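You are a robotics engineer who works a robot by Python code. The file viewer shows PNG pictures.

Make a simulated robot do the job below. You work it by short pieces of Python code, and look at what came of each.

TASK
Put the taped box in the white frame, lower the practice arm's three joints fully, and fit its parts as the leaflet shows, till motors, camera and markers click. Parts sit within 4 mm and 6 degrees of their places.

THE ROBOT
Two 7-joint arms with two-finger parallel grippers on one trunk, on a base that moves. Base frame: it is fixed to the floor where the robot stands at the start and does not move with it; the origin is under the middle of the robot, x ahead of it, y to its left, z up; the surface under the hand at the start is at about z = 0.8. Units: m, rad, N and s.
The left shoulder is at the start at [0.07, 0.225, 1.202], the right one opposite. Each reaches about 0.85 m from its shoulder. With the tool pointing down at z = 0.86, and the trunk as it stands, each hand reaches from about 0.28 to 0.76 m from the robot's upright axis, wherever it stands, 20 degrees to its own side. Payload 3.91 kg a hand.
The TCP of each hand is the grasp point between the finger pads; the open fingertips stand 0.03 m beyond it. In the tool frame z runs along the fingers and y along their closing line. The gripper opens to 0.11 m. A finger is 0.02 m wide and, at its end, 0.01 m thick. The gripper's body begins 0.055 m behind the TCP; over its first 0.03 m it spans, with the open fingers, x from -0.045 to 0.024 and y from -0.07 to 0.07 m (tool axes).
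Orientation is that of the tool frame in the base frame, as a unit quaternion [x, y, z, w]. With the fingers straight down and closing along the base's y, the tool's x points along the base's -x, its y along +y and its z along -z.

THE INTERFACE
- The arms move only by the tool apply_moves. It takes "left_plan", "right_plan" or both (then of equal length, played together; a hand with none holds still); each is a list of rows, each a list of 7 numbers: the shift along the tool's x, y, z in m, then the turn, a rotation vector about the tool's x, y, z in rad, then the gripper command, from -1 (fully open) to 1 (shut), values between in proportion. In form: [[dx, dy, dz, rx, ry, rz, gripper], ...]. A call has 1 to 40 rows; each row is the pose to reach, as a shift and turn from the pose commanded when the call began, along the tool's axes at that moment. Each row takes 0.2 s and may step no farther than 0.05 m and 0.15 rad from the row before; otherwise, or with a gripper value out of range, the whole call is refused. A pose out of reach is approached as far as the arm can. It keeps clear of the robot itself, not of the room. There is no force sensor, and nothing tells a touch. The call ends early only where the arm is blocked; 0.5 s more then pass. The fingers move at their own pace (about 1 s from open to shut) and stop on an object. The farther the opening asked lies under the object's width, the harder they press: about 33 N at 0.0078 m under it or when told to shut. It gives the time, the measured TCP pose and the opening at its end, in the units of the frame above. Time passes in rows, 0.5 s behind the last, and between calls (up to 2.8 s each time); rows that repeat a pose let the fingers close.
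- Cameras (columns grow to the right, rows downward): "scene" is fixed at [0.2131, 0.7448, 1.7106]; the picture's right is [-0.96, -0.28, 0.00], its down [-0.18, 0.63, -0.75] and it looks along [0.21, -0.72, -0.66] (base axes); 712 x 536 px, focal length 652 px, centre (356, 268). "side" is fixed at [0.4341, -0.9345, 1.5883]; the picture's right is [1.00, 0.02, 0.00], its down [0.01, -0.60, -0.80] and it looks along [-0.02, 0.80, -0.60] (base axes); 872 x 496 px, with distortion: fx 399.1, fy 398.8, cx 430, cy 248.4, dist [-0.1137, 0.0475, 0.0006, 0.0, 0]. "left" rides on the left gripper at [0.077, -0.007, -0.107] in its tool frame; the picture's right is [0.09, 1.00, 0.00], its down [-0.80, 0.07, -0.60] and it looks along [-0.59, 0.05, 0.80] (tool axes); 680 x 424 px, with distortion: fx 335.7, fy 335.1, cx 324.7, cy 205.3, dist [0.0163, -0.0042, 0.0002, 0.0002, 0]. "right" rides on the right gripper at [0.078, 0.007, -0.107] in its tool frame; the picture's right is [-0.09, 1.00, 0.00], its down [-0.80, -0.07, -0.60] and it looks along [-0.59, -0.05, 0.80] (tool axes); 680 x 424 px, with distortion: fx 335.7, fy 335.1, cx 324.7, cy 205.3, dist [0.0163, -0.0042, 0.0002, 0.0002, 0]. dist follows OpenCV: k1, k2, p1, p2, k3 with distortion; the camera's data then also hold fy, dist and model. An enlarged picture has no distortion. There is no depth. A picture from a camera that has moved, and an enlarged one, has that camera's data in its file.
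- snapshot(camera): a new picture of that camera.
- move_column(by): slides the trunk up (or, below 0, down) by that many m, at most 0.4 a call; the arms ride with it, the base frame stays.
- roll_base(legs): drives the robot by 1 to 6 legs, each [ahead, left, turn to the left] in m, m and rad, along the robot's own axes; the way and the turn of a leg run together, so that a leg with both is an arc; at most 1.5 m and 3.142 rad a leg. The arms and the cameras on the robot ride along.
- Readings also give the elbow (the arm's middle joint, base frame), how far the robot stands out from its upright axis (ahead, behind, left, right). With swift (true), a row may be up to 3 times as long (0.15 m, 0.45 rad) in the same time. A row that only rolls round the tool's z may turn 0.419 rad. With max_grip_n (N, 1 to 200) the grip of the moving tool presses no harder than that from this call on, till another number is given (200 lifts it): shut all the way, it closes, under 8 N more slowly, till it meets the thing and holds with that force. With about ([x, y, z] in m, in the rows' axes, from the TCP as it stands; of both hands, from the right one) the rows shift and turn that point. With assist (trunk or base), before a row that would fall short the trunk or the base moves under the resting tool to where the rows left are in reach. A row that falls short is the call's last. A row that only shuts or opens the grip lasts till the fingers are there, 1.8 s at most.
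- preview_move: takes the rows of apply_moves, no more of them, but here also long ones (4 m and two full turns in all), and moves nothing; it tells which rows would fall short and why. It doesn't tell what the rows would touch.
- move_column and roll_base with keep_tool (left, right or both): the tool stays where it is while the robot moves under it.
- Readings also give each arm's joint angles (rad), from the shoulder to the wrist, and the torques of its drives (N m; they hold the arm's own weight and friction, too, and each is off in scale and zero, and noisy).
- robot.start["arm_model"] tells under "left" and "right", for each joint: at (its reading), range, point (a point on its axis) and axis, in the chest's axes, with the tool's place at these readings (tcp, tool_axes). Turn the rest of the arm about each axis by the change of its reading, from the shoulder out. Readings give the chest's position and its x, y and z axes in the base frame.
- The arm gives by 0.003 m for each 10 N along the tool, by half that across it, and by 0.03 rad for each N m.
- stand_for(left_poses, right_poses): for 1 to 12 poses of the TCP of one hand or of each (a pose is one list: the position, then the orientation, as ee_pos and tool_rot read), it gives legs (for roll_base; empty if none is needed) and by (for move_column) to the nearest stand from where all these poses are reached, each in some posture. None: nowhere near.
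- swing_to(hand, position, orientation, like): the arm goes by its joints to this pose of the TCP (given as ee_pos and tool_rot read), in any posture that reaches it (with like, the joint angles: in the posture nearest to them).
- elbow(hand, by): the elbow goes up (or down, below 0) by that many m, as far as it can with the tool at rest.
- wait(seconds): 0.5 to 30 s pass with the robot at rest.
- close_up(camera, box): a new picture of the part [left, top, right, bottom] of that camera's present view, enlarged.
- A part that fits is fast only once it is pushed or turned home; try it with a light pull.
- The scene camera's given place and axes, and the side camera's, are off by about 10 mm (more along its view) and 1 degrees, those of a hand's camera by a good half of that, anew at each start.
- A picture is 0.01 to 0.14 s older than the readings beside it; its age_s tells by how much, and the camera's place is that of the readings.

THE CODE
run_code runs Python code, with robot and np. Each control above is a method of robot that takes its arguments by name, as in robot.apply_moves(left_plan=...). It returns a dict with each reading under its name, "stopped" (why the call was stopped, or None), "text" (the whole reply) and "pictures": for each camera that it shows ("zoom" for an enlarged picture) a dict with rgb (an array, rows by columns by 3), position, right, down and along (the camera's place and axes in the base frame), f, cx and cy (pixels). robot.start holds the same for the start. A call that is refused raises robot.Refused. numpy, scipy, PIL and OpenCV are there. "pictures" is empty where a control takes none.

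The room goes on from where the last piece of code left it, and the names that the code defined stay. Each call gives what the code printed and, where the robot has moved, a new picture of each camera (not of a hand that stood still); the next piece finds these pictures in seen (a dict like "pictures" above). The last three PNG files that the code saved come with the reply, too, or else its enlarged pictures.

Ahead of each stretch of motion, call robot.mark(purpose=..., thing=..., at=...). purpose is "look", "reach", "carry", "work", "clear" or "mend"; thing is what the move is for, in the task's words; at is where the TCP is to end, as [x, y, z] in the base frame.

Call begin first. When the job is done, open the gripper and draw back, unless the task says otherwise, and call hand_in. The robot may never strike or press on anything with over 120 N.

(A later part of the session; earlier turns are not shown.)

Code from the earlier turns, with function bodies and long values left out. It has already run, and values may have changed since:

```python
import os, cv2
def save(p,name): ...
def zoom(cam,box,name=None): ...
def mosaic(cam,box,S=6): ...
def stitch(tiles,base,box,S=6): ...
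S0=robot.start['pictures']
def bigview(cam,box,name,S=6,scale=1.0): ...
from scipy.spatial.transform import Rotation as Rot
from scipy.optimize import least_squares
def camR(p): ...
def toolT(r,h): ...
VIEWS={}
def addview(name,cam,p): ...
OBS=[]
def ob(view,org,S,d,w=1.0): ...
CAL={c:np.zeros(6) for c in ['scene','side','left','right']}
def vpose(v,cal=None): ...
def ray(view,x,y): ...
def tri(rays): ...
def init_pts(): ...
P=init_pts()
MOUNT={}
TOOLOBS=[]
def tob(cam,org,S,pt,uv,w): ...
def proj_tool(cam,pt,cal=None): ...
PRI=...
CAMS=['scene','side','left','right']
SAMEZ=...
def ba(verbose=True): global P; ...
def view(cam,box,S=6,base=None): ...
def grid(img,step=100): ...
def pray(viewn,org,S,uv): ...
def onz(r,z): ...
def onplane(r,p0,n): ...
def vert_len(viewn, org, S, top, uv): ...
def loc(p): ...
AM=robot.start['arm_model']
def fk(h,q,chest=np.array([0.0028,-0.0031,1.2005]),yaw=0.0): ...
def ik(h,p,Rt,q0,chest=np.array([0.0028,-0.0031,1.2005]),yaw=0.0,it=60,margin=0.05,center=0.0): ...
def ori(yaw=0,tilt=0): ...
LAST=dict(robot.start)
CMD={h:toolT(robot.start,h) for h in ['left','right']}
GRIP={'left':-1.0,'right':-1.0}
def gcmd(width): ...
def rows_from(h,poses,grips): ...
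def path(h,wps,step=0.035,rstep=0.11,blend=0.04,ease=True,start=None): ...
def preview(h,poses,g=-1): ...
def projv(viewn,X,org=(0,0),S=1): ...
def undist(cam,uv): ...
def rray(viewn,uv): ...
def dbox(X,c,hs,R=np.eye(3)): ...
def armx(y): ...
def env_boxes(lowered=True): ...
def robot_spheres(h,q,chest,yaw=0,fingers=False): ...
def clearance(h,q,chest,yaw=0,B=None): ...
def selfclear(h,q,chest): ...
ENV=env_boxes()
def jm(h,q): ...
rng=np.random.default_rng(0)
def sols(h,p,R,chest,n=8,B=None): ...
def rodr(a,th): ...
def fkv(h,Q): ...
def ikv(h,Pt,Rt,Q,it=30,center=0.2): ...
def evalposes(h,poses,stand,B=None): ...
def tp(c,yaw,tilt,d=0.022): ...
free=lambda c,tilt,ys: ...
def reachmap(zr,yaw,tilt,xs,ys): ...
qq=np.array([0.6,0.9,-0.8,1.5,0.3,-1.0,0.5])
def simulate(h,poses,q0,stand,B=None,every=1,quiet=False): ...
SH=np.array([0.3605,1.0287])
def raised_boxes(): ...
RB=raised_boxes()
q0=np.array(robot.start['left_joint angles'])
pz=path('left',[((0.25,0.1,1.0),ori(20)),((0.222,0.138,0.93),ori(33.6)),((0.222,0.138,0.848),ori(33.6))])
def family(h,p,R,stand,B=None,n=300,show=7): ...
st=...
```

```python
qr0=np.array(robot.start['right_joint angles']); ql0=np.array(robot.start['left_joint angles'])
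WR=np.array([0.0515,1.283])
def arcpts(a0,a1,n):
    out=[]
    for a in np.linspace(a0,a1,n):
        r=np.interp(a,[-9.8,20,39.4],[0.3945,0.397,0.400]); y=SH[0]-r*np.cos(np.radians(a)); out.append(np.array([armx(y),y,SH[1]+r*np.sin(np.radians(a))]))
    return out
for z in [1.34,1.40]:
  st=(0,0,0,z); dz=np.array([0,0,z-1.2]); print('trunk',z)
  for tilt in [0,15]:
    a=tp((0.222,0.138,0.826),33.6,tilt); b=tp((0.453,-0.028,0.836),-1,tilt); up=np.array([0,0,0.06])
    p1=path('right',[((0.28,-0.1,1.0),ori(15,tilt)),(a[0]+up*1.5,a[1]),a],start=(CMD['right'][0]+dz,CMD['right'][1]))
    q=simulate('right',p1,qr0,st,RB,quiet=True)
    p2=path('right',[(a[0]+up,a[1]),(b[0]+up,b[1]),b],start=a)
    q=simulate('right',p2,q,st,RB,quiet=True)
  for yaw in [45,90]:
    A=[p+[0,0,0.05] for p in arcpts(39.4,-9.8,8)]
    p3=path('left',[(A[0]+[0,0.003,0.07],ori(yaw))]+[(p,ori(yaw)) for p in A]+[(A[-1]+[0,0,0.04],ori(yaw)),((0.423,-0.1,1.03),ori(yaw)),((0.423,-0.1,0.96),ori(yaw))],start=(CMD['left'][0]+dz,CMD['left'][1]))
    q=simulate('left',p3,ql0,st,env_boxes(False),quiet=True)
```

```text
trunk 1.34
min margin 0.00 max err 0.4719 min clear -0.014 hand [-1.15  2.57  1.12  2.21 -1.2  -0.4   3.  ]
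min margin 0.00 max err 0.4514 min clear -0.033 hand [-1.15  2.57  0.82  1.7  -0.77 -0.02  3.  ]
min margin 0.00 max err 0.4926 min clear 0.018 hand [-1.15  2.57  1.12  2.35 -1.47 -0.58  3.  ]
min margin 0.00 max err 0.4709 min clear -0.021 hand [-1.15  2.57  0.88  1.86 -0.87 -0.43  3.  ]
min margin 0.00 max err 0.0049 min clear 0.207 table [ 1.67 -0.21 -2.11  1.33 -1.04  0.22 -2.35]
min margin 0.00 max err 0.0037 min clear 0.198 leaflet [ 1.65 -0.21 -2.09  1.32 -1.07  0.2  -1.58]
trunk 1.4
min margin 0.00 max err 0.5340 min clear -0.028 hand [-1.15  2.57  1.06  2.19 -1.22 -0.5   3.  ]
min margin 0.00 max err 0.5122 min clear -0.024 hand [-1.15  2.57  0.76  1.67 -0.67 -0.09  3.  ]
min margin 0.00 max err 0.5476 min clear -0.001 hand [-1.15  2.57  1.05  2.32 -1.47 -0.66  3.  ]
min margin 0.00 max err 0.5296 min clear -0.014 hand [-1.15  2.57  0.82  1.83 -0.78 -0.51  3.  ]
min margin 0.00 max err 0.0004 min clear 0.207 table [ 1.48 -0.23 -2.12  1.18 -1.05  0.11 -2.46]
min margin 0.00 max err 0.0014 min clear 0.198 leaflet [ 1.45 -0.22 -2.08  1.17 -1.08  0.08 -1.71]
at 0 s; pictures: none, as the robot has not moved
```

```python
for z in [1.33,1.40]:
    st=(0,0,0,z)
    for nm,(p,R) in [('box',tp((0.222,0.138,0.826),33.6,0)),('box15',tp((0.222,0.138,0.826),33.6,15)),('box side25',tp((0.222,0.138,0.826),123.6,20)),('frame',tp((0.453,-0.028,0.836),-1,0)),('frame15',tp((0.453,-0.028,0.836),-1,15)),('frame side',tp((0.453,-0.028,0.836),89,20))]:
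        print(z,nm); family('right',p,R,st,RB)
```

```text
1.33 box
    [ 1.13 -0.3  -2.    1.44 -1.23 -0.37  2.76] m 0.10 elb [ 0.32 -0.12  1.2 ] cl 0.034 hand
    [ 1.02 -0.25 -1.89  1.42 -1.32 -0.5   2.68] m 0.15 elb [ 0.31 -0.13  1.18] cl 0.062 hand
    [ 0.08 -0.08 -1.35  1.53  0.83 -1.66 -0.05] m 0.32 elb [ 0.1  -0.18  1.03] cl 0.095 table
    [ 0.02 -0.04 -1.18  1.6   0.07 -1.64  0.53] m 0.36 elb [ 0.08 -0.19  1.03] cl 0.095 table
    [-0.   -0.1  -1.    1.55 -0.72 -1.65  1.13] m 0.30 elb [ 0.08 -0.18  1.03] cl 0.095 table
1.33 box15
    [ 1.17 -0.29 -2.11  1.63 -1.09 -0.66  2.88] m 0.12 elb [ 0.32 -0.12  1.21] cl 0.029 hand
    [ 0.52  0.01 -1.53  1.6  -1.22 -1.24  2.2 ] m 0.25 elb [ 0.22 -0.21  1.07] cl 0.092 table
    [ 0.04  0.03 -1.47  1.66  0.94 -1.38 -0.06] m 0.44 elb [ 0.08 -0.21  1.03] cl 0.092 table
    [ 0.18  0.15 -1.42  1.74 -0.07 -1.44  0.92] m 0.55 elb [ 0.12 -0.25  1.04] cl 0.092 table
    [-0.52 -0.36 -0.98  1.61  1.2  -0.84 -0.99] m 0.04 elb [-0.06 -0.1   1.09] cl 0.092 table
1.33 box side25
    [ 1.15 -0.01 -2.01  1.62 -0.85 -0.24  0.94] m 0.39 elb [ 0.34 -0.2   1.2 ] cl 0.064 hand
    [ 0.97  0.06 -1.8   1.59 -1.01 -0.38  0.79] m 0.46 elb [ 0.31 -0.22  1.16] cl 0.087 fore
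    [ 0.68  0.1  -1.49  1.55 -1.2  -0.61  0.58] m 0.26 elb [ 0.26 -0.23  1.1 ] cl 0.089 table
    [-0.32 -0.18 -0.72  1.69 -0.1  -1.52 -1.4 ] m 0.22 elb [-0.01 -0.16  1.05] cl 0.089 table
1.33 frame
    [ 1.42  0.15 -2.1   1.36 -1.   -0.03  2.83] m 0.18 elb [ 0.36 -0.25  1.28] cl 0.019 hand
    [ 1.29  0.21 -1.9   1.32 -1.13 -0.17  2.71] m 0.29 elb [ 0.35 -0.27  1.24] cl 0.036 hand
    [ 1.04  0.25 -1.49  1.25 -1.34 -0.46  2.52] m 0.13 elb [ 0.32 -0.28  1.18] cl 0.066 hand
    [ 0.2  -0.08 -0.6   1.43  0.64 -1.66 -0.01] m 0.32 elb [ 0.14 -0.19  1.04] cl 0.105 table
    [ 0.17 -0.07 -0.53  1.47  0.29 -1.65  0.26] m 0.33 elb [ 0.13 -0.19  1.04] cl 0.105 table
    [ 0.16 -0.08 -0.5   1.47  0.16 -1.65  0.37] m 0.33 elb [ 0.13 -0.19  1.04] cl 0.105 table
1.33 frame15
    [ 1.34  0.24 -2.03  1.54 -0.98 -0.46  2.86] m 0.14 elb [ 0.35 -0.28  1.26] cl 0.040 hand
    [ 1.13  0.33 -1.74  1.52 -1.11 -0.63  2.68] m 0.32 elb [ 0.33 -0.3   1.2 ] cl 0.066 hand
    [ 0.95  0.35 -1.49  1.5  -1.19 -0.79  2.54] m 0.28 elb [ 0.3  -0.31  1.16] cl 0.084 hand
    [ 0.08  0.01 -0.72  1.58  0.74 -1.4  -0.01] m 0.41 elb [ 0.11 -0.21  1.03] cl 0.102 table
    [ 0.24  0.18 -0.64  1.57 -0.82 -1.39  1.48] m 0.58 elb [ 0.15 -0.27  1.05] cl 0.102 table
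1.33 frame side
    [ 1.63  0.22 -2.52  1.55 -0.29  0.15  1.39] m 0.04 elb [ 0.36 -0.28  1.33] cl 0.061 hand
    [ 1.33  0.45 -2.01  1.5  -0.71  0.    1.04] m 0.55 elb [ 0.34 -0.34  1.26] cl 0.088 hand
    [ 1.25  0.48 -1.89  1.49 -0.79 -0.04  0.97] m 0.68 elb [ 0.33 -0.35  1.24] cl 0.092 hand
    [ 0.93  0.51 -1.41  1.43 -1.05 -0.27  0.73] m 0.42 elb [ 0.29 -0.35  1.17] cl 0.099 table
    [ 0.65  0.42 -0.95  1.38 -1.25 -0.53  0.52] m 0.22 elb [ 0.25 -0.33  1.11] cl 0.099 table
    [ 0.02 -0.35 -0.01  1.55 -0.11 -1.57 -1.43] m 0.05 elb [ 0.09 -0.12  1.05] cl 0.099 table
    [ 0.4   0.19 -0.45  1.33 -1.42 -0.91  0.28] m 0.04 elb [ 0.2  -0.27  1.06] cl 0.099 table
    [ 0.19 -0.25  0.14  1.36 -1.31 -1.49 -0.33] m 0.15 elb [ 0.14 -0.15  1.05] cl 0.099 table
1.4 box
    [ 0.96 -0.31 -2.07  1.22 -1.1  -0.45  2.55] m 0.09 elb [ 0.29 -0.12  1.23] cl 0.051 hand
    [ 0.53 -0.14 -1.51  1.18 -1.22 -1.01  2.07] m 0.25 elb [ 0.22 -0.16  1.15] cl 0.095 table
    [-0.06 -0.15 -1.19  1.32  0.7  -1.4  -0.09] m 0.25 elb [ 0.06 -0.16  1.11] cl 0.095 table
    [ 0.06 -0.05 -1.15  1.38 -0.25 -1.44  0.81] m 0.35 elb [ 0.09 -0.19  1.1 ] cl 0.095 table
1.4 box15
    [ 0.86 -0.15 -2.04  1.43 -0.9  -0.85  2.43] m 0.26 elb [ 0.28 -0.16  1.2 ] cl 0.083 hand
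    [ 0.25  0.13 -1.5   1.52 -0.15 -1.24  1.09] m 0.53 elb [ 0.14 -0.24  1.11] cl 0.092 table
    [-0.13 -0.01 -1.26  1.46  0.71 -1.12 -0.03] m 0.39 elb [ 0.04 -0.2   1.1 ] cl 0.092 table
    [ 0.23  0.13 -1.5   1.52 -0.11 -1.24  1.04] m 0.53 elb [ 0.14 -0.24  1.11] cl 0.092 table
    [-0.41 -0.25 -0.96  1.43  0.9  -0.87 -0.6 ] m 0.15 elb [-0.04 -0.13  1.13] cl 0.092 table
1.4 box side25
    [ 0.97 -0.02 -2.02  1.39 -0.77 -0.27  0.72] m 0.38 elb [ 0.31 -0.2   1.22] cl 0.069 hand
    [ 0.63  0.08 -1.58  1.35 -0.98 -0.55  0.37] m 0.48 elb [ 0.25 -0.23  1.16] cl 0.089 table
    [ 0.2   0.03 -1.03  1.33 -1.05 -0.97 -0.12] m 0.42 elb [ 0.14 -0.22  1.11] cl 0.089 table
    [ 0.54  0.09 -1.45  1.34 -1.02 -0.65  0.27] m 0.45 elb [ 0.22 -0.23  1.14] cl 0.089 table
    [ 0.16  0.02 -0.97  1.33 -1.03 -1.02 -0.19] m 0.42 elb [ 0.13 -0.21  1.11] cl 0.089 table
1.4 frame
    [ 1.2   0.11 -2.03  1.11 -0.97 -0.12  2.64] m 0.36 elb [ 0.34 -0.24  1.28] cl 0.015 hand
    [ 1.14  0.13 -1.92  1.09 -1.02 -0.2   2.57] m 0.43 elb [ 0.34 -0.24  1.27] cl 0.023 hand
    [ 0.91  0.18 -1.48  1.04 -1.17 -0.52  2.3 ] m 0.30 elb [ 0.3  -0.26  1.22] cl 0.055 hand
    [ 0.39  0.04 -0.56  1.1  -1.01 -1.29  1.52] m 0.44 elb [ 0.2  -0.22  1.13] cl 0.105 table
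    [ 0.17 -0.19 -0.47  1.2   0.61 -1.42 -0.09] m 0.21 elb [ 0.14 -0.16  1.12] cl 0.105 table
    [ 0.32  0.01 -0.49  1.15 -0.86 -1.36  1.33] m 0.41 elb [ 0.18 -0.22  1.12] cl 0.105 table
1.4 frame15
    [ 1.17  0.2  -2.03  1.34 -0.84 -0.5   2.69] m 0.31 elb [ 0.34 -0.27  1.28] cl 0.034 hand
    [ 0.96  0.29 -1.71  1.32 -0.91 -0.69  2.44] m 0.56 elb [ 0.31 -0.29  1.23] cl 0.063 hand
    [ 0.48  0.3  -1.05  1.35 -0.77 -1.08  1.77] m 0.69 elb [ 0.21 -0.29  1.15] cl 0.102 table
    [ 0.   -0.16 -0.53  1.37  0.67 -1.14 -0.12] m 0.25 elb [ 0.09 -0.17  1.11] cl 0.102 table
    [ 0.43  0.29 -1.    1.36 -0.73 -1.11  1.68] m 0.69 elb [ 0.2  -0.29  1.14] cl 0.102 table
    [-0.01 -0.22 -0.47  1.36  0.75 -1.1  -0.25] m 0.18 elb [ 0.08 -0.15  1.11] cl 0.102 table
1.4 frame side
    [ 1.42  0.18 -2.51  1.33 -0.26  0.15  1.3 ] m 0.06 elb [ 0.36 -0.27  1.34] cl 0.055 hand
    [ 1.22  0.34 -2.11  1.29 -0.57  0.05  0.99] m 0.46 elb [ 0.34 -0.31  1.29] cl 0.075 hand
    [ 1.06  0.4  -1.82  1.26 -0.74 -0.07  0.79] m 0.73 elb [ 0.31 -0.32  1.26] cl 0.089 hand
    [ 0.87  0.42 -1.5   1.22 -0.89 -0.22  0.59] m 0.58 elb [ 0.28 -0.33  1.22] cl 0.099 table
    [ 0.59  0.35 -0.99  1.17 -1.05 -0.51  0.29] m 0.41 elb [ 0.24 -0.31  1.17] cl 0.099 table
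    [ 0.25  0.04 -0.26  1.17 -1.07 -1.06 -0.28] m 0.40 elb [ 0.16 -0.23  1.12] cl 0.099 table
    [ 0.11 -0.18  0.    1.26 -0.71 -1.3  -0.84] m 0.22 elb [ 0.12 -0.17  1.11] cl 0.099 table
at 0 s; pictures: none, as the robot has not moved
```

```python
LOG=[]
def rd(r,hs=('left','right')):
    global LAST
    LAST=r
    if r.get('stopped'): print('STOPPED',r['stopped'])
    for h in hs:
        p,R=toolT(r,h); pc,Rc=CMD[h]
        print(h,'t %.1f'%r['clock'],'pos',p,'err mm',np.round((p-pc)*1000,1),'rot',np.round(Rot.from_matrix(R@Rc.T).as_rotvec()*1000,1),'w',r[h+'_grip_width'],'q',np.round(r[h+'_joint angles'],2),'elb',np.round(r[h+'_elbow'],2))
    return r
def stand():
    x,y,a=LAST['robot x, y, heading']; return (x,y,np.degrees(a),LAST['chest position'][2])
BOXG=tp((0.222,0.138,0.827),33.6,15)
robot.mark(purpose='reach',thing='taped box',at=list(map(float,BOXG[0])))
r=robot.move_column(by=0.19,keep_tool='right')
CMD['left']=(CMD['left'][0]+[0,0,0.19],CMD['left'][1])
rd(r); print(r['text'])
PRE=(BOXG[0]+[0,0,0.075],BOXG[1])
p1=path('right',[((0.29,-0.12,0.99),ori(15,10)),PRE])
print(preview('right',p1))
```

```text
left t 3.3 pos [ 0.3058 -0.0427  1.4561] err mm [ 0.6  0.6 -0.4] rot [0. 0. 0.] w 0.1101 q [ 2.96  0.12 -1.94  1.76 -1.    1.32 -2.93] elb [0.13 0.24 1.68]
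right t 3.3 pos [ 0.3242 -0.397   1.1725] err mm [ 1.5 -0.4 -2. ] rot [-0.  0. -2.] w 0.1101 q [ 0.19  2.06 -0.3   2.27 -1.2   0.32  2.21] elb [ 0.06 -0.49  1.53]
clock: 3.3
left_ee_pos: [0.3058, -0.0427, 1.4561]
left_tool_rot: [0.0, 1.0, 0.001, 0.0]
left_grip_width: 0.1101
left_joint angles: [2.96, 0.119, -1.937, 1.756, -0.998, 1.318, -2.929]
left_joint torques: [5.88, 4.93, 1.75, -7.97, 0.09, 0.03, 0.04]
left_elbow: [0.1322, 0.2411, 1.6839]
right_ee_pos: [0.3242, -0.397, 1.1725]
right_tool_rot: [0.001, 1.0, 0.001, -0.001]
right_grip_width: 0.1101
right_joint angles: [0.194, 2.063, -0.295, 2.267, -1.196, 0.319, 2.208]
right_joint torques: [3.81, 13.35, 8.51, -2.89, 0.05, -0.16, 0.03]
right_elbow: [0.0613, -0.4933, 1.5279]
trunk travel left (down, up): [-0.887, 0.053]
robot x, y, heading: [0.0022, 0.0008, 0.001]
stands out: [0.375, 0.265, 0.302, 0.574]
chest position: [0.0036, -0.0035, 1.3914]
chest axes: [[1.0, 0.0, -0.0023], [0.0, 1.0, 0.0019], [0.0023, -0.0019, 1.0]]
right hand would fall short: row 9, 10, 11, 12, 13, 14, 15, 16, 17, 18, 19 (row 9: joint 1, 2 at its end (1 is at the shoulder); short by 0.011 m and 0.017 rad; another posture of the arm reaches the last pose; with assist the robot looks for a place from which the rows are in reach)
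at 3 s; pictures: scene, left, side
```

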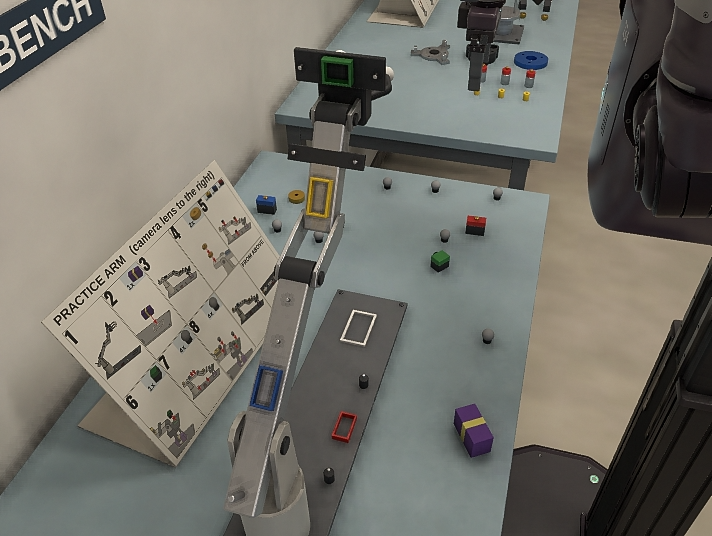

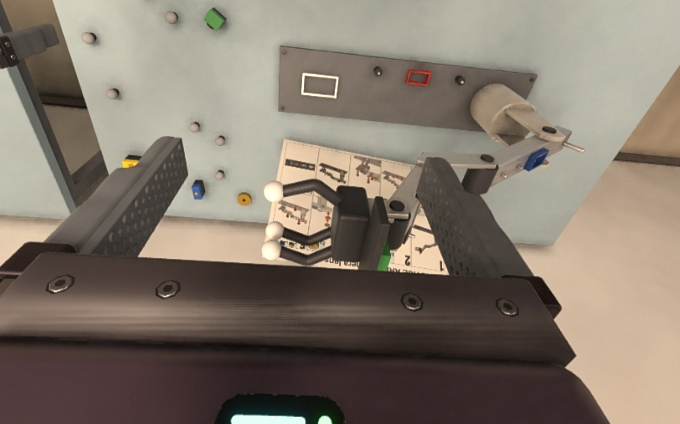

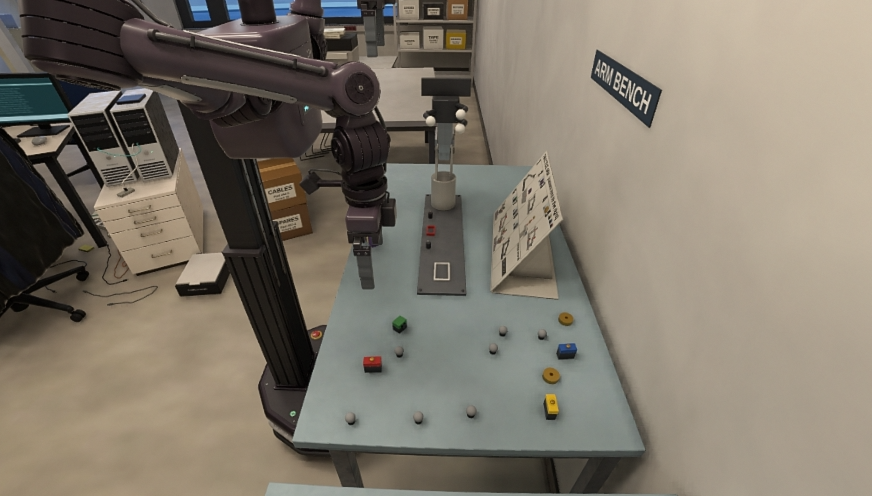

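```python
from scipy.ndimage import map_coordinates, gaussian_filter
NV=[0]
def snap(cam):
    r=robot.snapshot(camera=cam); p=r['pictures'][cam]
    if cam in('scene','side'): return cam+'0'
    NV[0]+=1; n='%s%d'%(cam,NV[0]); addview(n,cam,p); VIEWS[n]['tool']=toolT(LAST,cam); return n
def patch(vn,X,S=6):
    v=VIEWS[vn]; cam=v['cam']; b=S0[cam]; H,W=b['rgb'].shape[:2]
    p,R=vpose(v); q=R.T@(np.array(X)-p); n=q[:2]/q[2]
    if 'dist' in b: r2=n@n; n=n*(1+b['dist'][0]*r2+b['dist'][1]*r2*r2)
    u=n*b['f']+[b['cx'],b['cy']]; tw,th=W/S,H/S
    x=min(max(u[0]-tw/2,0),W-tw); y=min(max(u[1]-th/2,0),H-th)
    z=zoom(cam,[int(x),int(y),int(x+tw),int(y+th)]); z['view']=vn; return z
def zproj(z,X):
    p,R=vpose(VIEWS[z['view']]); q=(np.atleast_2d(X)-p)@R; return q[:,:2]/q[:,2:]*z['f']+[z['cx']-.5,z['cy']-.5]
def znorm(z,uv): return (np.array(uv,float)-[z['cx']-.5,z['cy']-.5])/z['f']
def zray(z,uv): return ray(z['view'],*znorm(z,uv))
def zob(z,name,uv,sig=2.0):
    global OBS
    OBS=[o for o in OBS if not(o[0]==z['view'] and o[1]==name)]
    x,y=znorm(z,uv); OBS.append((z['view'],name,x,y,z['f']/sig))
def sm(z):
    if 'sm' not in z: z['sm']=gaussian_filter(np.sqrt(z['rgb'].astype(float)+4),(1.0,1.0,0))
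    return z['sm']
def gradprof(z,pts,nrm,rng_):
    s=np.arange(-rng_,rng_+.01,0.5); XY=pts[:,None]+nrm[:,None]*s[None,:,None]; im=sm(z)
    V=np.stack([map_coordinates(im[...,c],[XY[...,1],XY[...,0]],order=1,mode='nearest') for c in range(3)],-1)
    D=np.gradient(V,axis=1); D=D+2*(D-D.mean(-1,keepdims=True))
    return s,np.linalg.norm(D,axis=-1)
def conepts(z,c,a,n=90):
    d=np.array([c[0],c[1],1.]); d/=np.linalg.norm(d); e1=np.cross([0,1,0],d); e1/=np.linalg.norm(e1); e2=np.cross(d,e1); t=np.arange(n)*2*np.pi/n
    r=np.cos(a)*d+np.sin(a)*(np.cos(t)[:,None]*e1+np.sin(t)[:,None]*e2); return r[:,:2]/r[:,2:]*z['f']+[z['cx']-.5,z['cy']-.5]
RB_=0.0105
def ball(z,X,rad=None,search=0.005):
    p,R=vpose(VIEWS[z['view']]); q=R.T@(np.array(X)-p); D=np.linalg.norm(q); c=q[:2]/q[2]; a=np.arcsin((rad or RB_)/D)
    im=sm(z); gy,gx=np.gradient(im,axis=(0,1)); gx=gx+2*(gx-gx.mean(-1,keepdims=True)); gy=gy+2*(gy-gy.mean(-1,keepdims=True))
    pts=conepts(z,c,a,60); nr=pts-pts.mean(0); nr/=np.linalg.norm(nr,axis=1)[:,None]; m=max(4,search/D*z['f']); g=np.arange(-m,m+.1,max(1.5,m/30)); best=(-1,)
    for k in [0.96,0.98,1,1.02,1.04]:
        pp=conepts(z,c,a*k,60); O=np.stack(np.meshgrid(g,g),-1).reshape(-1,2); XY=np.round(pp[None]+O[:,None]).astype(int)
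        x=np.clip(XY[...,0],0,im.shape[1]-1); y=np.clip(XY[...,1],0,im.shape[0]-1)
        sc=np.minimum(np.linalg.norm(gx[y,x]*nr[None,:,0,None]+gy[y,x]*nr[None,:,1,None],axis=-1),0.35).mean(1); i=sc.argmax()
        if sc[i]>best[0]: best=(sc[i],O[i],k)
    c=c+best[1]/z['f']; a*=best[2]
    for rg in [5,3,2]:
        pts=conepts(z,c,a); nr=pts-pts.mean(0); nr/=np.linalg.norm(nr,axis=1)[:,None]; s,G=gradprof(z,pts,nr,rg); i=G.argmax(1); ok=(i>0)&(i<len(s)-1)&(G.max(1)>0.04)
        ok&=(pts[:,0]>3)&(pts[:,1]>3)&(pts[:,0]<im.shape[1]-4)&(pts[:,1]<im.shape[0]-4)
        E=znorm(z,pts+nr*s[i][:,None])[ok]; E=np.c_[E,np.ones(len(E))]; E/=np.linalg.norm(E,axis=1)[:,None]
        def f(x): d=np.array([x[0],x[1],1]); return (np.arccos(E@d/np.linalg.norm(d))-x[2])*z['f']
        so=least_squares(f,[*c,a],loss='cauchy',f_scale=0.7,x_scale=1e-3); c=so.x[:2]; a=so.x[2]
    return dict(uv=c*z['f']+[z['cx']-.5,z['cy']-.5],a=a,inl=float((np.abs(so.fun)<1.2).sum()/90),pts=conepts(z,c,a,24),D=D)
def rectfit(z,C,ranges=(14,5,2.5)):
    """C: polygon corners in px (initial); refines each edge on the strongest straight gradient"""
    C=np.array(C,float); n=len(C)
    for rg in ranges:
        L=[]
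        for i in range(n):
            a,b=C[i],C[(i+1)%n]; t=np.linspace(0.15,0.85,30); pts=a+(b-a)*t[:,None]; d=(b-a)/np.linalg.norm(b-a); nr=np.array([-d[1],d[0]])
            s,G=gradprof(z,pts,np.tile(nr,(30,1)),rg); o=s[G.argmax(1)]
            so=least_squares(lambda x:x[0]+x[1]*(t-.5)-o,[np.median(o),0],loss='cauchy',f_scale=0.6)
            L.append(np.cross([*(a+nr*(so.x[0]-.5*so.x[1])),1],[*(b+nr*(so.x[0]+.5*so.x[1])),1]))
        C=np.array([np.cross(L[i-1],L[i]) for i in range(n)]); C=C[:,:2]/C[:,2:]
    return C
def crop(z,c,h=110,pts=(),gain=1.0,gamma=1.0,hh=None):
    im=(255*np.clip(z['rgb']/255*gain,0,1)**gamma).astype(np.uint8).copy(); hh=hh or h
    for u in pts: cv2.circle(im,(int(round(u[0])),int(round(u[1]))),1,(255,0,255),-1)
    x=int(np.clip(c[0]-h,0,im.shape[1]-2*h)); y=int(np.clip(c[1]-hh,0,im.shape[0]-2*hh)); o=im[y:y+2*hh,x:x+2*h].copy()
    for xx in range((x//50+1)*50,x+2*h,50): cv2.line(o,(xx-x,0),(xx-x,5),(255,255,0),1); cv2.putText(o,str(xx),(xx-x+2,13),0,0.33,(255,255,0),1)
    for yy in range((y//50+1)*50,y+2*hh,50): cv2.line(o,(0,yy-y),(5,yy-y),(255,255,0),1); cv2.putText(o,str(yy),(7,yy-y+4),0,0.33,(255,255,0),1)
    return o
def sheet(ims,name='a1.png',W=1500):
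    rows=[[]]
    for im in ims:
        if sum(i.shape[1] for i in rows[-1])+im.shape[1]>W: rows.append([])
        rows[-1].append(im)
    out=np.zeros((sum(max(i.shape[0] for i in r) for r in rows),max(sum(i.shape[1] for i in r) for r in rows),3),np.uint8); y=0
    for r in rows:
        x=0
        for i in r: out[y:y+i.shape[0],x:x+i.shape[1]]=i; x+=i.shape[1]
        y+=max(i.shape[0] for i in r)
    save(out,name)
vl=snap('left'); ims=[]
for vn,ms in [(vl,'BCDFGH'),('scene0','ABCDEG'),('side0','BCDFGH'),('right0','BCDFGH')]:
    if vn=='right0': vn=snap('right')
    for m in ms:
        n='m'+m; z=patch(vn,P[n]); b=ball(z,P[n]); print(vn,n,np.round(b['uv']-zproj(z,P[n])[0],1),'r %.4f inl %.2f'%(np.sin(b['a'])*b['D'],b['inl']))
        if b['inl']>0.6: zob(z,n,b['uv'],1.0)
        ims.append(crop(z,b['uv'],55,b['pts']))
sheet(ims,W=1320)
```

```text
left1 mB [9.5 2.8] r 0.0109 inl 0.99
left1 mC [7.5 1.9] r 0.0109 inl 0.98
left1 mD [8.1 4.3] r 0.0109 inl 0.97
left1 mF [4.9 2.5] r 0.0109 inl 0.96
left1 mG [4.7 2.3] r 0.0109 inl 0.94
left1 mH [5.4 2.1] r 0.0109 inl 0.96
scene0 mA [-0.9  0.1] r 0.0109 inl 0.98
scene0 mB [-1.1  0.2] r 0.0109 inl 0.98
scene0 mC [-0.6 -0. ] r 0.0109 inl 0.96
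scene0 mD [-0.9 -0.4] r 0.0109 inl 0.98
scene0 mE [0.3 0.5] r 0.0109 inl 0.99
scene0 mG [-1.  -0.7] r 0.0109 inl 0.99
side0 mB [-0.2 -0.7] r 0.0109 inl 0.98
side0 mC [-0.2 -0.2] r 0.0109 inl 0.97
side0 mD [-0.3 -0.6] r 0.0109 inl 0.98
side0 mF [ 0.2 -0. ] r 0.0109 inl 0.97
side0 mG [-0.3 -0.3] r 0.0109 inl 0.97
side0 mH [-0.7 -0.3] r 0.0109 inl 0.96
right2 mB [-0.3  2. ] r 0.0109 inl 0.92
right2 mC [-0.8  2.1] r 0.0109 inl 0.96
right2 mD [-0.7  1.6] r 0.0110 inl 0.76
right2 mF [-0.3  3.1] r 0.0109 inl 0.92
right2 mG [0.3 3.1] r 0.0109 inl 0.99
right2 mH [-0.7  2.2] r 0.0109 inl 0.89
at 3 s; pictures: a1.png
```

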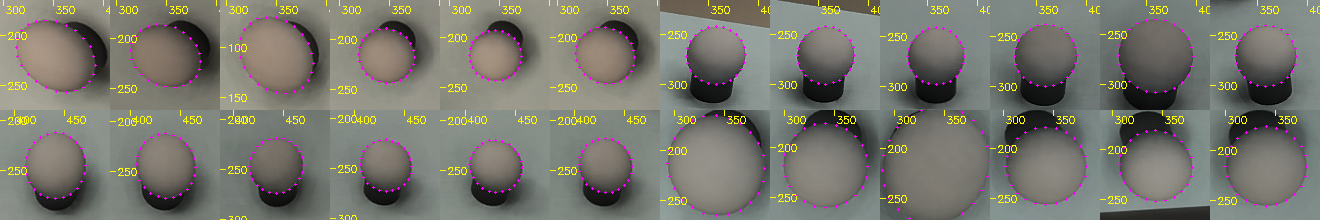

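```python
RB_=0.01092
for k in VIEWS: VIEWS[k].setdefault('d',np.zeros(6))
VIEWS['left0']['tool']=toolT(robot.start,'left'); VIEWS['right0']['tool']=toolT(robot.start,'right')
def vpose(v,cal=None,d=None):
    c=(cal or CAL)[v['cam']]; d=v.get('d',np.zeros(6)) if d is None else d
    # d: error of the reading of this picture (shift in the base frame, turn about the camera)
    return v['pos']+v['R']@c[:3]+d[:3], Rot.from_rotvec(d[3:]).as_matrix()@v['R']@Rot.from_rotvec(c[3:]).as_matrix()
VSIG=np.array([.0006]*3+[.0012]*3)
from scipy.sparse import lil_matrix
def ba(verbose=1,show=()):
    global P
    cnt={}
    for o in OBS: cnt[o[1]]=cnt.get(o[1],0)+1
    grp={n for g in SAMEZ for n in g}
    names=[n for n in sorted(cnt) if cnt[n]>=2 or n in grp]
    P0=dict(P)
    for n in names:
        if n not in P0: P0[n]=tri([ray(o[0],o[2],o[3]) for o in OBS if o[1]==n])
    idx={n:i for i,n in enumerate(names)}; obs=[o for o in OBS if o[1] in idx]
    vn=sorted({o[0] for o in obs}); hv=[k for k in vn if VIEWS[k]['cam'] in('left','right')]; nv=len(hv); off=24+6*nv
    x=np.concatenate([CAL[c] for c in CAMS]+[VIEWS[k].get('d',np.zeros(6)) for k in hv]+[P0[n] for n in names])
    vi=np.array([vn.index(o[0]) for o in obs]); pi=np.array([idx[o[1]] for o in obs]); ab=np.array([o[2:4] for o in obs]); w=np.array([o[4] for o in obs])
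    ci=np.array([CAMS.index(VIEWS[k]['cam']) for k in vn]); di=np.array([hv.index(k) if k in hv else nv for k in vn]); V0=np.array([VIEWS[k]['pos'] for k in vn]); VR=np.array([VIEWS[k]['R'] for k in vn])
    gs=[[idx[n] for n in g if n in idx] for g in SAMEZ]
    def res(x):
        C=x[:24].reshape(4,6); D=np.vstack([x[24:off].reshape(-1,6),np.zeros(6)]); X=x[off:].reshape(-1,3)
        p=V0+np.einsum('nij,nj->ni',VR,C[ci,:3])+D[di,:3]; R=Rot.from_rotvec(D[di,3:]).as_matrix()@VR@Rot.from_rotvec(C[ci,3:]).as_matrix()
        q=np.einsum('nij,ni->nj',R[vi],X[pi]-p[vi]); r=[((q[:,:2]/q[:,2:]-ab)*w[:,None]).ravel()]
        cal={c:C[i] for i,c in enumerate(CAMS)}
        for cam in ('left','right'):
            T=[t for t in TOOLOBS if t[0]==cam]; c=cal[cam]; mp,mR=MOUNT[cam]
            q=(np.array([t[1] for t in T])-mp-mR@c[:3])@(mR@Rot.from_rotvec(c[3:]).as_matrix()); r.append(((q[:,:2]/q[:,2:]-np.array([t[2:4] for t in T]))*np.array([t[4] for t in T])[:,None]).ravel())
        r+=[(C/np.array([PRI[c] for c in CAMS])).ravel(),(D[:-1]/VSIG).ravel()]
        for g in gs:
            if len(g)>1: r.append((X[g,2]-X[g,2].mean())/0.0001)
        return np.concatenate(r)
    for it in range(5):
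        r=res(x); J=np.empty((len(r),len(x)))
        for j in range(len(x)): x2=x.copy(); x2[j]+=1e-6; J[:,j]=(res(x2)-r)*1e6
        ww=np.ones(len(r)); e=np.hypot(r[:2*len(obs):2],r[1:2*len(obs):2]); ww[:2*len(obs)]=np.repeat(1/np.maximum(1,e/2.5),2) if it else 1
        Hs=J.T@(J*ww[:,None]); dx=-np.linalg.solve(Hs+1e-3*np.eye(len(x)),J.T@(r*ww)); x=x+dx
        if it and np.abs(dx).max()<2e-6: break
    for i,c in enumerate(CAMS): CAL[c]=x[6*i:6*i+6]
    for i,k in enumerate(hv): VIEWS[k]['d']=x[24+6*i:30+6*i]
    P.update({n:x[off+3*i:off+3+3*i] for n,i in idx.items()}); sd=np.sqrt(np.diag(np.linalg.inv(Hs+1e-3*np.eye(len(x))))); r=res(x)
    if verbose:
        print('rms %.2f'%np.sqrt(np.mean(r[:2*len(obs)]**2)),'last view',hv and max(hv,key=lambda k:int(''.join(filter(str.isdigit,k)))),np.round(1000*VIEWS[max(hv,key=lambda k:int(''.join(filter(str.isdigit,k))))]['d'],1))
        for i,o in enumerate(obs):
            if np.hypot(r[2*i],r[2*i+1])>3: print('  big',o[0],o[1],np.round(r[2*i:2*i+2],1))
    if verbose>1:
        for i,c in enumerate(CAMS): print(c,np.round(CAL[c]*1000,1),np.round(1000*sd[6*i:6*i+6],1))
        for k in hv: print(k,np.round(VIEWS[k]['d']*1000,1))
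    for n in show: print(n,P[n],np.round(1000*sd[off+3*idx[n]:off+3+3*idx[n]],1))
def inview(vn,X,m=15):
    v=VIEWS[vn]; u=projv(vn,X)[0]; H,W=S0[v['cam']]['rgb'].shape[:2]; p,R=vpose(v)
    return (X-p)@R[:,2]>0.05 and m<u[0]<W-m and m<u[1]<(H-m if v['cam'] in('scene','side') else 250)
def obs_frame(vn,names,S=None,ims=None):
    X=np.array([P[n] for n in names]); u=projv(vn,X); ext=(u.max(0)-u.min(0)); H,W=S0[VIEWS[vn]['cam']]['rgb'].shape[:2]
    S=S or min(6,W/(ext[0]+16),H/(ext[1]+16)); z=patch(vn,X.mean(0),S); C0=zproj(z,X); C=rectfit(z,C0,(4,2.5,2))
    for n,c in zip(names,C): zob(z,n,c,1.5)
    if ims is not None: ims.append(crop(z,C.mean(0),int(min(ext[0]*S/2+25,z['rgb'].shape[1]//2)),C,hh=int(min(ext[1]*S/2+25,z['rgb'].shape[0]//2))))
    return np.round(C-C0,1).tolist()
ba(1)
WF=['wFR','wNR','wNL','wFL']; RF=['rFR','rNR','rNL','rFL']; ims=[]
for vn in [vl,'right2','scene0','side0']: print(vn,obs_frame(vn,WF,ims=ims))
for vn in [vl,'scene0','side0']: print(vn,obs_frame(vn,RF,ims=ims))
ba(2,['mE','wFR','wNL','pR','elc','shc'])
for k,v in VIEWS.items():
    if 'tool' in v: p,R=v['tool']; print(k,R.T@(v['pos']-p),Rot.from_matrix(MOUNT[v['cam']][1].T@R.T@v['R']).as_rotvec())
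zw=patch(vl,[0.44,0.02,1.30],3)
sheet(ims+[crop(zw,(340,212),340,gamma=0.7,hh=212)])
```

```text
rms 0.25 last view right2 [ 0.   0.1 -0.2 -0.   0.4 -0. ]
left1 [[-0.6, 0.5], [0.6, -0.1], [0.9, 0.1], [0.5, 0.0]]
right2 [[-3.0, 0.9], [-1.1, -0.3], [0.7, -0.0], [-0.1, 0.3]]
scene0 [[-0.6, -1.0], [0.0, -0.2], [-0.5, 0.6], [-0.5, 0.2]]
side0 [[-0.5, 1.1], [-0.8, 0.7], [-0.7, -0.2], [-0.5, 0.3]]
left1 [[-1.6, 1.5], [1.1, -5.3], [3.7, -4.3], [0.7, 1.7]]
scene0 [[-1.0, -1.3], [0.1, -0.2], [-0.9, -0.7], [-1.0, -1.9]]
side0 [[0.4, -3.5], [-0.7, -3.5], [-0.3, -0.9], [-0.1, -0.1]]
rms 0.38 last view right2 [ 0.   0.1 -0.1  0.   0.5 -0. ]
scene [ -6.8  11.5  19.9 -17.9  -9.2  17.4] [2.3 2.  2.9 1.6 1.7 1.7]
side [-1.4  1.5  3.4 -9.2  2.9  3.2] [2.3 2.1 2.4 1.8 2.1 2. ]
left [ 9.9  0.2 -1.5  0.8  2.7  2. ] [0.4 0.3 0.5 1.7 1.8 1.8]
right [ -2.2   3.5  12.8   2.8 -11.4   1.4] [0.4 0.4 0.4 2.2 2.5 1.7]
left0 [-0.1  0.2  0.2  0.9 -0.4  0.1]
left1 [-0.1 -0.3  0.1 -1.   0.4 -0.2]
right0 [ 0.1 -0.  -0.  -0.3 -0.3  0.1]
right2 [ 0.   0.1 -0.1  0.   0.5 -0. ]
mE [ 0.2248 -0.0685  0.8158] [0.9 0.9 1.7]
wFR [ 0.475  -0.0675  0.8143] [1.2 0.8 1.8]
wNL [0.4306 0.0113 0.8143] [1.2 0.9 1.8]
pR [0.4101 0.0921 0.8361] [1.2 1.1 1.8]
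elc [0.4284 0.2036 1.1518] [1.3 1.3 1.1]
shc [0.4273 0.3607 1.0285] [1.5 1.7 1.3]
left0 [ 0.0774 -0.008  -0.1064] [-0.  0. -0.]
right0 [ 0.0774  0.0069 -0.1055] [-0. -0. -0.]
left1 [ 0.0774 -0.0071 -0.1054] [-0.0011  0.0014  0.0014]
right2 [ 0.0787  0.0072 -0.107 ] [ 0.0014  0.0018 -0.0009]
at 3 s; pictures: a1.png
```

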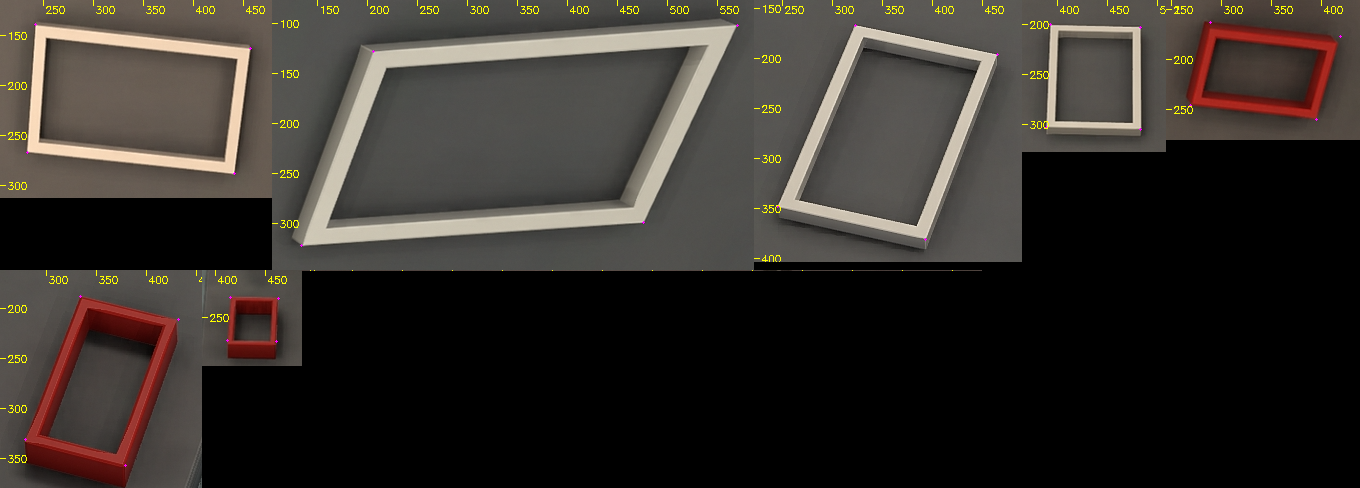

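```python
OBS=[o for o in OBS if not(o[0] in(vl,'side0') and o[1] in RF)]
ob('side0',(400,65),6,dict(rNR=(160,1008),rFR=(208,1009),rFL=(210,964),rNL=(163,964)))
ba(0)
def chest_of(st): return np.array([st[0],st[1],st[3]])
def swingcheck(h,p,R,like,B=None,st=None,q0=None,n=11):
    st=st or stand(); c=chest_of(st); yaw=np.radians(st[2]); q1,e=ik(h,np.array(p),R,like,c,yaw); q0=np.array(LAST[h+'_joint angles']) if q0 is None else q0
    print('end q',np.round(q1,2),'e %.4f m %.2f'%(e,jm(h,q1)))
    for s in np.linspace(0,1,n):
        q=q0+(q1-q0)*s; pp,RR,pts,_=fk(h,q,c,yaw); print('  %.1f'%s,np.round(pp,3),np.round(RR[:,2],2),'elb',np.round(pts[3],2),'cl %.3f %s'%clearance(h,q,c,yaw,B))
    return q1
q1=swingcheck('right',*PRE,[0.35,0.2,-1.5,1.75,-0.4,-1.35,1.3],RB)
q1b=swingcheck('right',*PRE,[0.7,0.1,-1.7,1.65,-0.9,-1.1,2.1],RB)
```

```text
end q [ 0.2   0.14 -1.35  1.76 -0.48 -1.47  1.27] e 0.0001 m 0.53
  0.0 [ 0.321 -0.392  1.176] [ 0. -0. -1.] elb [ 0.06 -0.49  1.53] cl 0.247 hand
  0.1 [ 0.343 -0.378  1.123] [ 0.08  0.08 -0.99] elb [ 0.07 -0.51  1.48] cl 0.239 hand
  0.2 [ 0.36  -0.352  1.069] [ 0.15  0.14 -0.98] elb [ 0.08 -0.52  1.42] cl 0.232 hand
  0.3 [ 0.369 -0.316  1.016] [ 0.2   0.18 -0.96] elb [ 0.09 -0.52  1.36] cl 0.226 hand
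  0.4 [ 0.37  -0.268  0.967] [ 0.23  0.2  -0.95] elb [ 0.1  -0.51  1.3 ] cl 0.201 hand
  0.5 [ 0.362 -0.21   0.926] [ 0.24  0.21 -0.95] elb [ 0.11 -0.48  1.25] cl 0.162 table
  0.6 [ 0.345 -0.143  0.896] [ 0.24  0.21 -0.95] elb [ 0.12 -0.45  1.2 ] cl 0.133 table
  0.7 [ 0.321 -0.072  0.879] [ 0.23  0.2  -0.95] elb [ 0.13 -0.41  1.16] cl 0.117 table
  0.8 [0.29  0.001 0.878] [ 0.21  0.19 -0.96] elb [ 0.13 -0.36  1.13] cl 0.118 table
  0.9 [0.255 0.071 0.893] [ 0.21  0.17 -0.96] elb [ 0.13 -0.3   1.11] cl 0.135 table
  1.0 [0.217 0.135 0.923] [ 0.22  0.14 -0.97] elb [ 0.13 -0.24  1.1 ] cl 0.168 table
end q [ 0.48 -0.01 -1.46  1.62 -1.36 -1.29  2.27] e 0.0000 m 0.11
  0.0 [ 0.321 -0.392  1.176] [ 0. -0. -1.] elb [ 0.06 -0.49  1.53] cl 0.247 hand
  0.1 [ 0.33  -0.388  1.125] [ 0.02  0.06 -1.  ] elb [ 0.07 -0.51  1.47] cl 0.248 hand
  0.2 [ 0.333 -0.369  1.068] [ 0.02  0.1  -0.99] elb [ 0.08 -0.52  1.41] cl 0.246 hand
  0.3 [ 0.331 -0.334  1.012] [-0.    0.13 -0.99] elb [ 0.1  -0.52  1.35] cl 0.234 hand
  0.4 [ 0.323 -0.284  0.962] [-0.03  0.15 -0.99] elb [ 0.12 -0.5   1.29] cl 0.202 table
  0.5 [ 0.311 -0.223  0.921] [-0.06  0.15 -0.99] elb [ 0.14 -0.47  1.24] cl 0.161 table
  0.6 [ 0.295 -0.154  0.893] [-0.08  0.14 -0.99] elb [ 0.16 -0.43  1.19] cl 0.133 table
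  0.7 [ 0.277 -0.081  0.879] [-0.06  0.12 -0.99] elb [ 0.18 -0.38  1.16] cl 0.111 hand
  0.8 [ 0.257 -0.007  0.879] [-0.01  0.1  -0.99] elb [ 0.19 -0.32  1.14] cl 0.115 hand
  0.9 [0.238 0.065 0.894] [ 0.08  0.11 -0.99] elb [ 0.2  -0.26  1.13] cl 0.108 fore
  1.0 [0.217 0.135 0.923] [ 0.22  0.14 -0.97] elb [ 0.21 -0.2   1.13] cl 0.119 fore
at 3 s; pictures: none, as the robot has not moved
```

```python
def quat(R): return list(map(float,Rot.from_matrix(R).as_quat()))
def swing(h,p,R,like):
    r=robot.swing_to(hand=h,position=list(map(float,p)),orientation=quat(R),like=list(map(float,like))); CMD[h]=(np.array(p,float),R); return rd(r,(h,))
PRE=(BOXG[0]+[0,0,0.11],BOXG[1])
robot.mark(purpose='reach',thing='taped box',at=list(map(float,BOXG[0])))
swing('right',*PRE,[0.3,0.15,-1.4,1.8,-0.6,-1.5,1.4])
vr=snap('right')
def boxcorners(c,yaw,L,W,z0,z1):
    Rz=Rot.from_euler('z',yaw).as_matrix(); return np.array([[c[0],c[1],z]+Rz@[sx*L/2,sy*W/2,0] for z in (z1,z0) for sx,sy in [(1,1),(-1,1),(-1,-1),(1,-1)]])
X=boxcorners((0.222,0.138),np.radians(123.6),0.065,0.033,0.8,0.8385)
z=patch(vr,X.mean(0),2.5); sheet([crop(z,(340,212),330,zproj(z,X),hh=205)])
```

```text
right t 8.2 pos [0.2167 0.1357 0.9587] err mm [-0.6  0.9  0.4] rot [ 2.8  1.  -3.1] w 0.1101 q [ 0.13  0.09 -1.25  1.83 -0.65 -1.58  1.32] elb [ 0.12 -0.23  1.1 ]
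at 8 s; pictures: scene, right, side, a1.png
```

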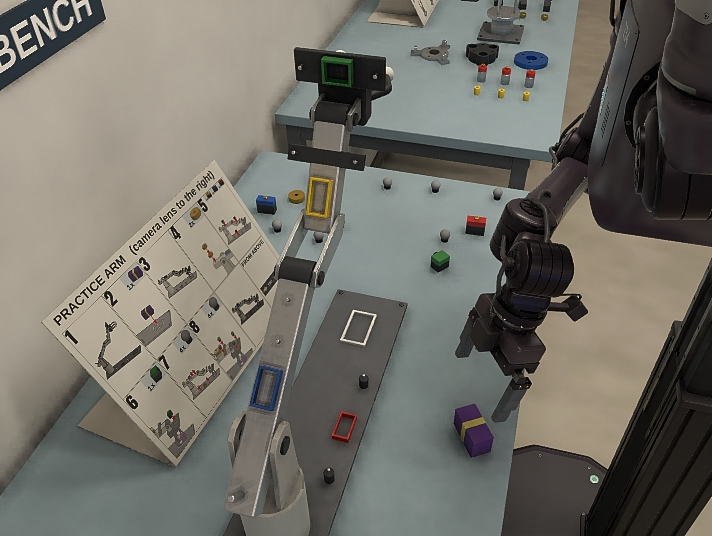

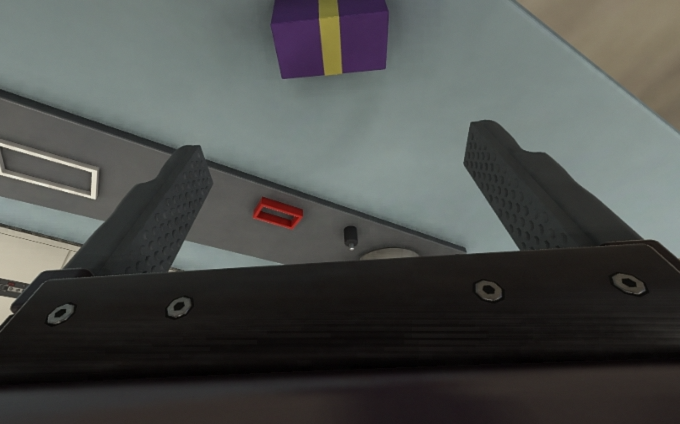

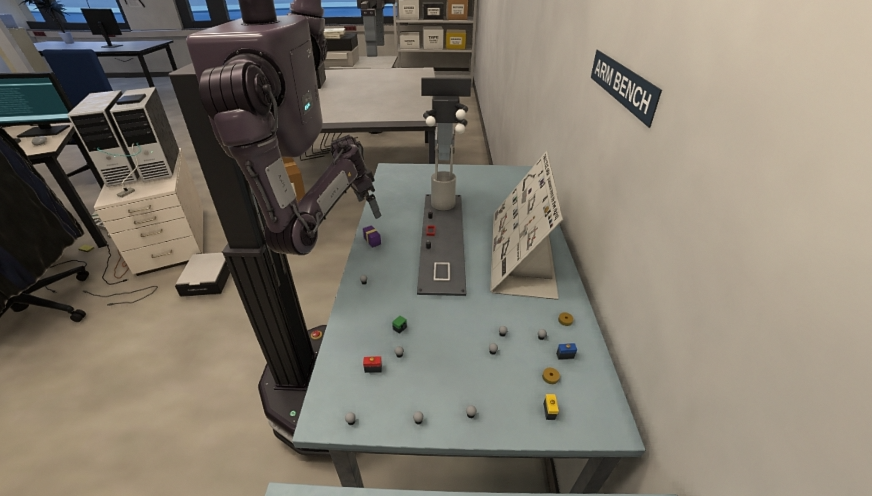

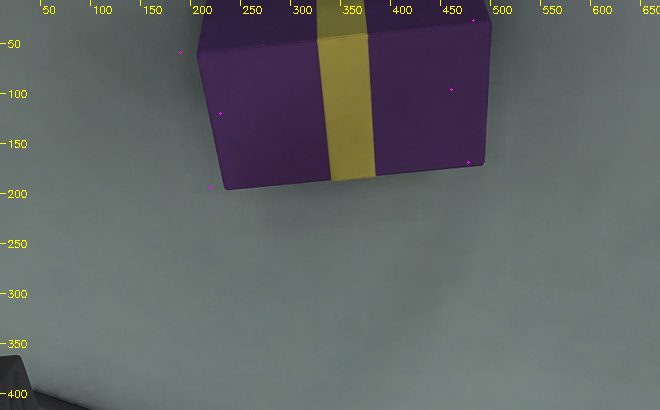

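```python
zb=z
za=patch(vr,P['rNL']/2+P['rFR']/2); zp=patch(vr,P['pL']); zw=patch(vr,P['wNL']/2+P['wFL']/2); zs=patch('side0',X.mean(0))
sheet([crop(za,(340,212),190,zproj(za,[P[n] for n in RF]),hh=120),crop(zp,(340,212),120,zproj(zp,P['pL'])),crop(zw,(340,212),160,zproj(zw,[P['wNL'],P['wFL']]),hh=120),crop(zs,zproj(zs,X.mean(0))[0],120,zproj(zs,X),gain=1.6)])
print(zproj(za,[P[n] for n in RF]),zproj(zp,P['pL']),zproj(zw,[P['wNL'],P['wFL']]),zproj(zs,X[:4]),zproj(zb,X[:4]))
```

```text
[[193.9578 219.143 ]
 [246.2653 135.5714]
 [491.0977 210.5474]
 [429.3678 287.3895]] [[342.9601 212.6415]] [[345.0485 125.5255]
 [337.6593 294.6318]] [[386.5895 206.708 ]
 [437.9636 263.959 ]
 [492.7565 244.8501]
 [440.1387 188.831 ]] [[482.9533  26.6816]
 [189.8569  58.9716]
 [220.4505 194.4338]
 [478.1818 168.6896]]
at 8 s; pictures: a1.png
```

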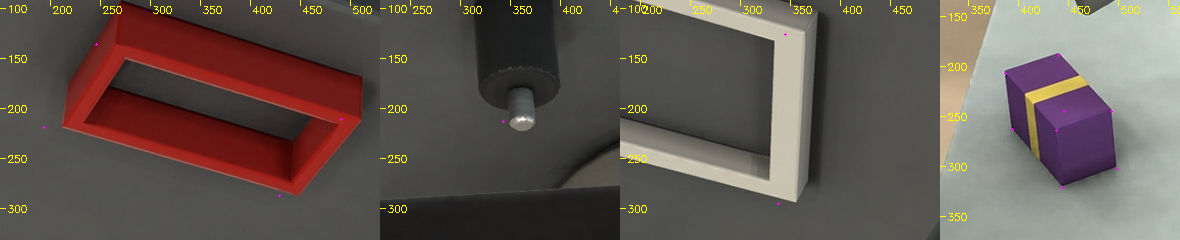

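```python
for n,u in dict(rFR=(214,219),rNR=(267,136),rNL=(512,211),rFL=(449,287)).items(): zob(za,n,u)
zob(zp,'pL',(362,215),3); zob(zw,'wNL',(363,125)); zob(zw,'wFL',(356,294))
for i,u in enumerate([(501,25),(207,57),(235,195),(495,170)]): zob(zb,'x%d'%i,u,1.5)
ob('scene0',(240,160),6,dict(x2=(1293,1494),x1=(1411,1461),x0=(1522,1664),x3=(1403,1702)))
for i,u in enumerate([(386,206),(438,263),(492,244),(440,188)]): zob(zs,'x%d'%i,u,1.5)
SAMEZ.append(['x0','x1','x2','x3'])
ba(2,['x0','x1','x2','x3','mE','wFR','wNL','pR','pL','w2'])
v=VIEWS[vr]; p,R=v['tool']; print(R.T@(v['pos']-p),Rot.from_matrix(MOUNT['right'][1].T@R.T@v['R']).as_rotvec())
print('fk',fk('right',LAST['right_joint angles'],np.array(LAST['chest position']))[0],LAST['chest position'])
```

```text
rms 0.27 last view right3 [ 0.5 -0.7 -0.4 -0.5 -0.1 -0.8]
scene [ -7.2  12.   16.4 -18.8  -9.3  16.4] [1.8 1.6 1.9 1.3 1.4 1.4]
side [-0.2  3.3  2.1 -7.3  1.7  3.2] [2.1 2.  1.7 1.6 1.8 1.7]
left [ 9.6  0.3 -2.   1.2  4.9  1.8] [0.4 0.3 0.5 1.5 1.6 1.4]
right [ -2.4   3.5  13.    3.5 -10.1   1.2] [0.3 0.3 0.4 1.8 1.8 1.3]
left0 [-0.3  0.5  0.3  1.3 -0.3  0.1]
left1 [-0.3 -0.1  0.4 -1.1  0.5  0.1]
right0 [ 0.1  0.1 -0.1 -0.2 -0.2  0.4]
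right2 [-0.   0.2 -0.2  0.2  0.5  0.3]
right3 [ 0.5 -0.7 -0.4 -0.5 -0.1 -0.8]
x0 [0.1888 0.1583 0.8379] [0.7 0.8 1. ]
x1 [0.2247 0.1042 0.8379] [0.7 0.7 1. ]
x2 [0.2527 0.1225 0.8379] [0.7 0.7 1. ]
x3 [0.2165 0.1771 0.8379] [0.7 0.8 1. ]
mE [ 0.2242 -0.0675  0.8144] [0.6 0.8 1. ]
wFR [ 0.475  -0.0661  0.8133] [0.8 0.7 1. ]
wNL [0.4304 0.0128 0.8133] [0.8 0.7 1. ]
pR [0.4098 0.094  0.8355] [0.9 0.8 1. ]
pL [0.4132 0.2739 0.8355] [1. 1. 1.]
w2 [ 0.7814 -0.2094  0.8097] [1.5 1.2 1.2]
[ 0.0779  0.007  -0.1059] [ 0.0012  0.0027 -0.0002]
fk [0.2151 0.1364 0.9584] [0.0017, 0.0005, 1.3908]
at 8 s; pictures: none, as the robot has not moved
```

```python
def go(h,poses,g=None,hold=0,other=None,quiet=False,**kw):
    n=len(poses); g0=GRIP[h]
    if g is None: gs=[g0]*n
    elif np.isscalar(g): gs=[g]*n
    else: gs=list(g)
    poses=list(poses)+[poses[-1]]*hold; gs=gs+[gs[-1]]*hold
    plans={h+'_plan':rows_from(h,poses,gs)}; hs=[h]
    if other:
        h2,po2,g2=other; po2=list(po2); m=max(len(po2),len(poses)); po2+=[po2[-1]]*(m-len(po2)); plans[h+'_plan']+=[plans[h+'_plan'][-1]]*(m-len(poses))
        plans[h2+'_plan']=rows_from(h2,po2,[g2]*m); hs.append(h2)
    r=robot.apply_moves(**plans,**kw)
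    CMD[h]=poses[-1]; GRIP[h]=gs[-1]
    if other: CMD[h2]=po2[-1]; GRIP[h2]=g2
    if quiet and not r.get('stopped'):
        global LAST; LAST=r
    else: rd(r,hs)
    if r.get('stopped'): raise RuntimeError(r['text'][:600])
    return r
def grip(h,g,**kw): return go(h,[CMD[h]],g,**kw)
def mark(p,t,at): robot.mark(purpose=p,thing=t,at=[round(float(x),4) for x in at])
bc=np.mean([P['x%d'%i] for i in range(4)],0)
BOXG=tp((bc[0],bc[1],0.826),33.56,15)
mark('reach','taped box',BOXG[0])
go('right',path('right',[BOXG],step=0.028),gcmd(0.088))
grip('right',1,max_grip_n=20)
fc=np.mean([P[n] for n in WF],0); d=P['wNL']+P['wFL']-P['wNR']-P['wFR']; YAW=np.degrees(np.arctan2(d[1],d[0]))-90; print(fc,YAW)
BOXP=tp((fc[0],fc[1],0.836),YAW,15)
up=np.array([0,0,1.])
p2=path('right',[(BOXG[0]+0.075*up,BOXG[1]),(BOXP[0]+0.065*up,BOXP[1]),(BOXP[0]+0.014*up,BOXP[1])],blend=0.03)
simulate('right',p2,LAST['right_joint angles'],stand(),RB,quiet=True)
print(preview('right',p2,1))
```

```text
right t 9.6 pos [0.2165 0.1388 0.8479] err mm [0.6 1.4 0.6] rot [ 0.3  2.3 -2.6] w 0.0879 q [ 0.35  0.1  -1.56  1.52 -0.43 -1.25  1.42] elb [ 0.18 -0.23  1.11]
right t 13.5 pos [0.2164 0.1375 0.8502] err mm [0.5 0.1 2.9] rot [ 2.8  1.  -2.4] w 0.0001 q [ 0.35  0.1  -1.56  1.52 -0.43 -1.25  1.42] elb [ 0.17 -0.23  1.11]
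[ 0.4527 -0.0266  0.8133] -1.030661525269565
min margin 0.52 max err 0.0000 min clear 0.073 fore [ 0.21  0.21 -0.75  1.49 -0.43 -1.29  1.2 ]
every row is in reach
at 13 s; pictures: scene, right, side
```

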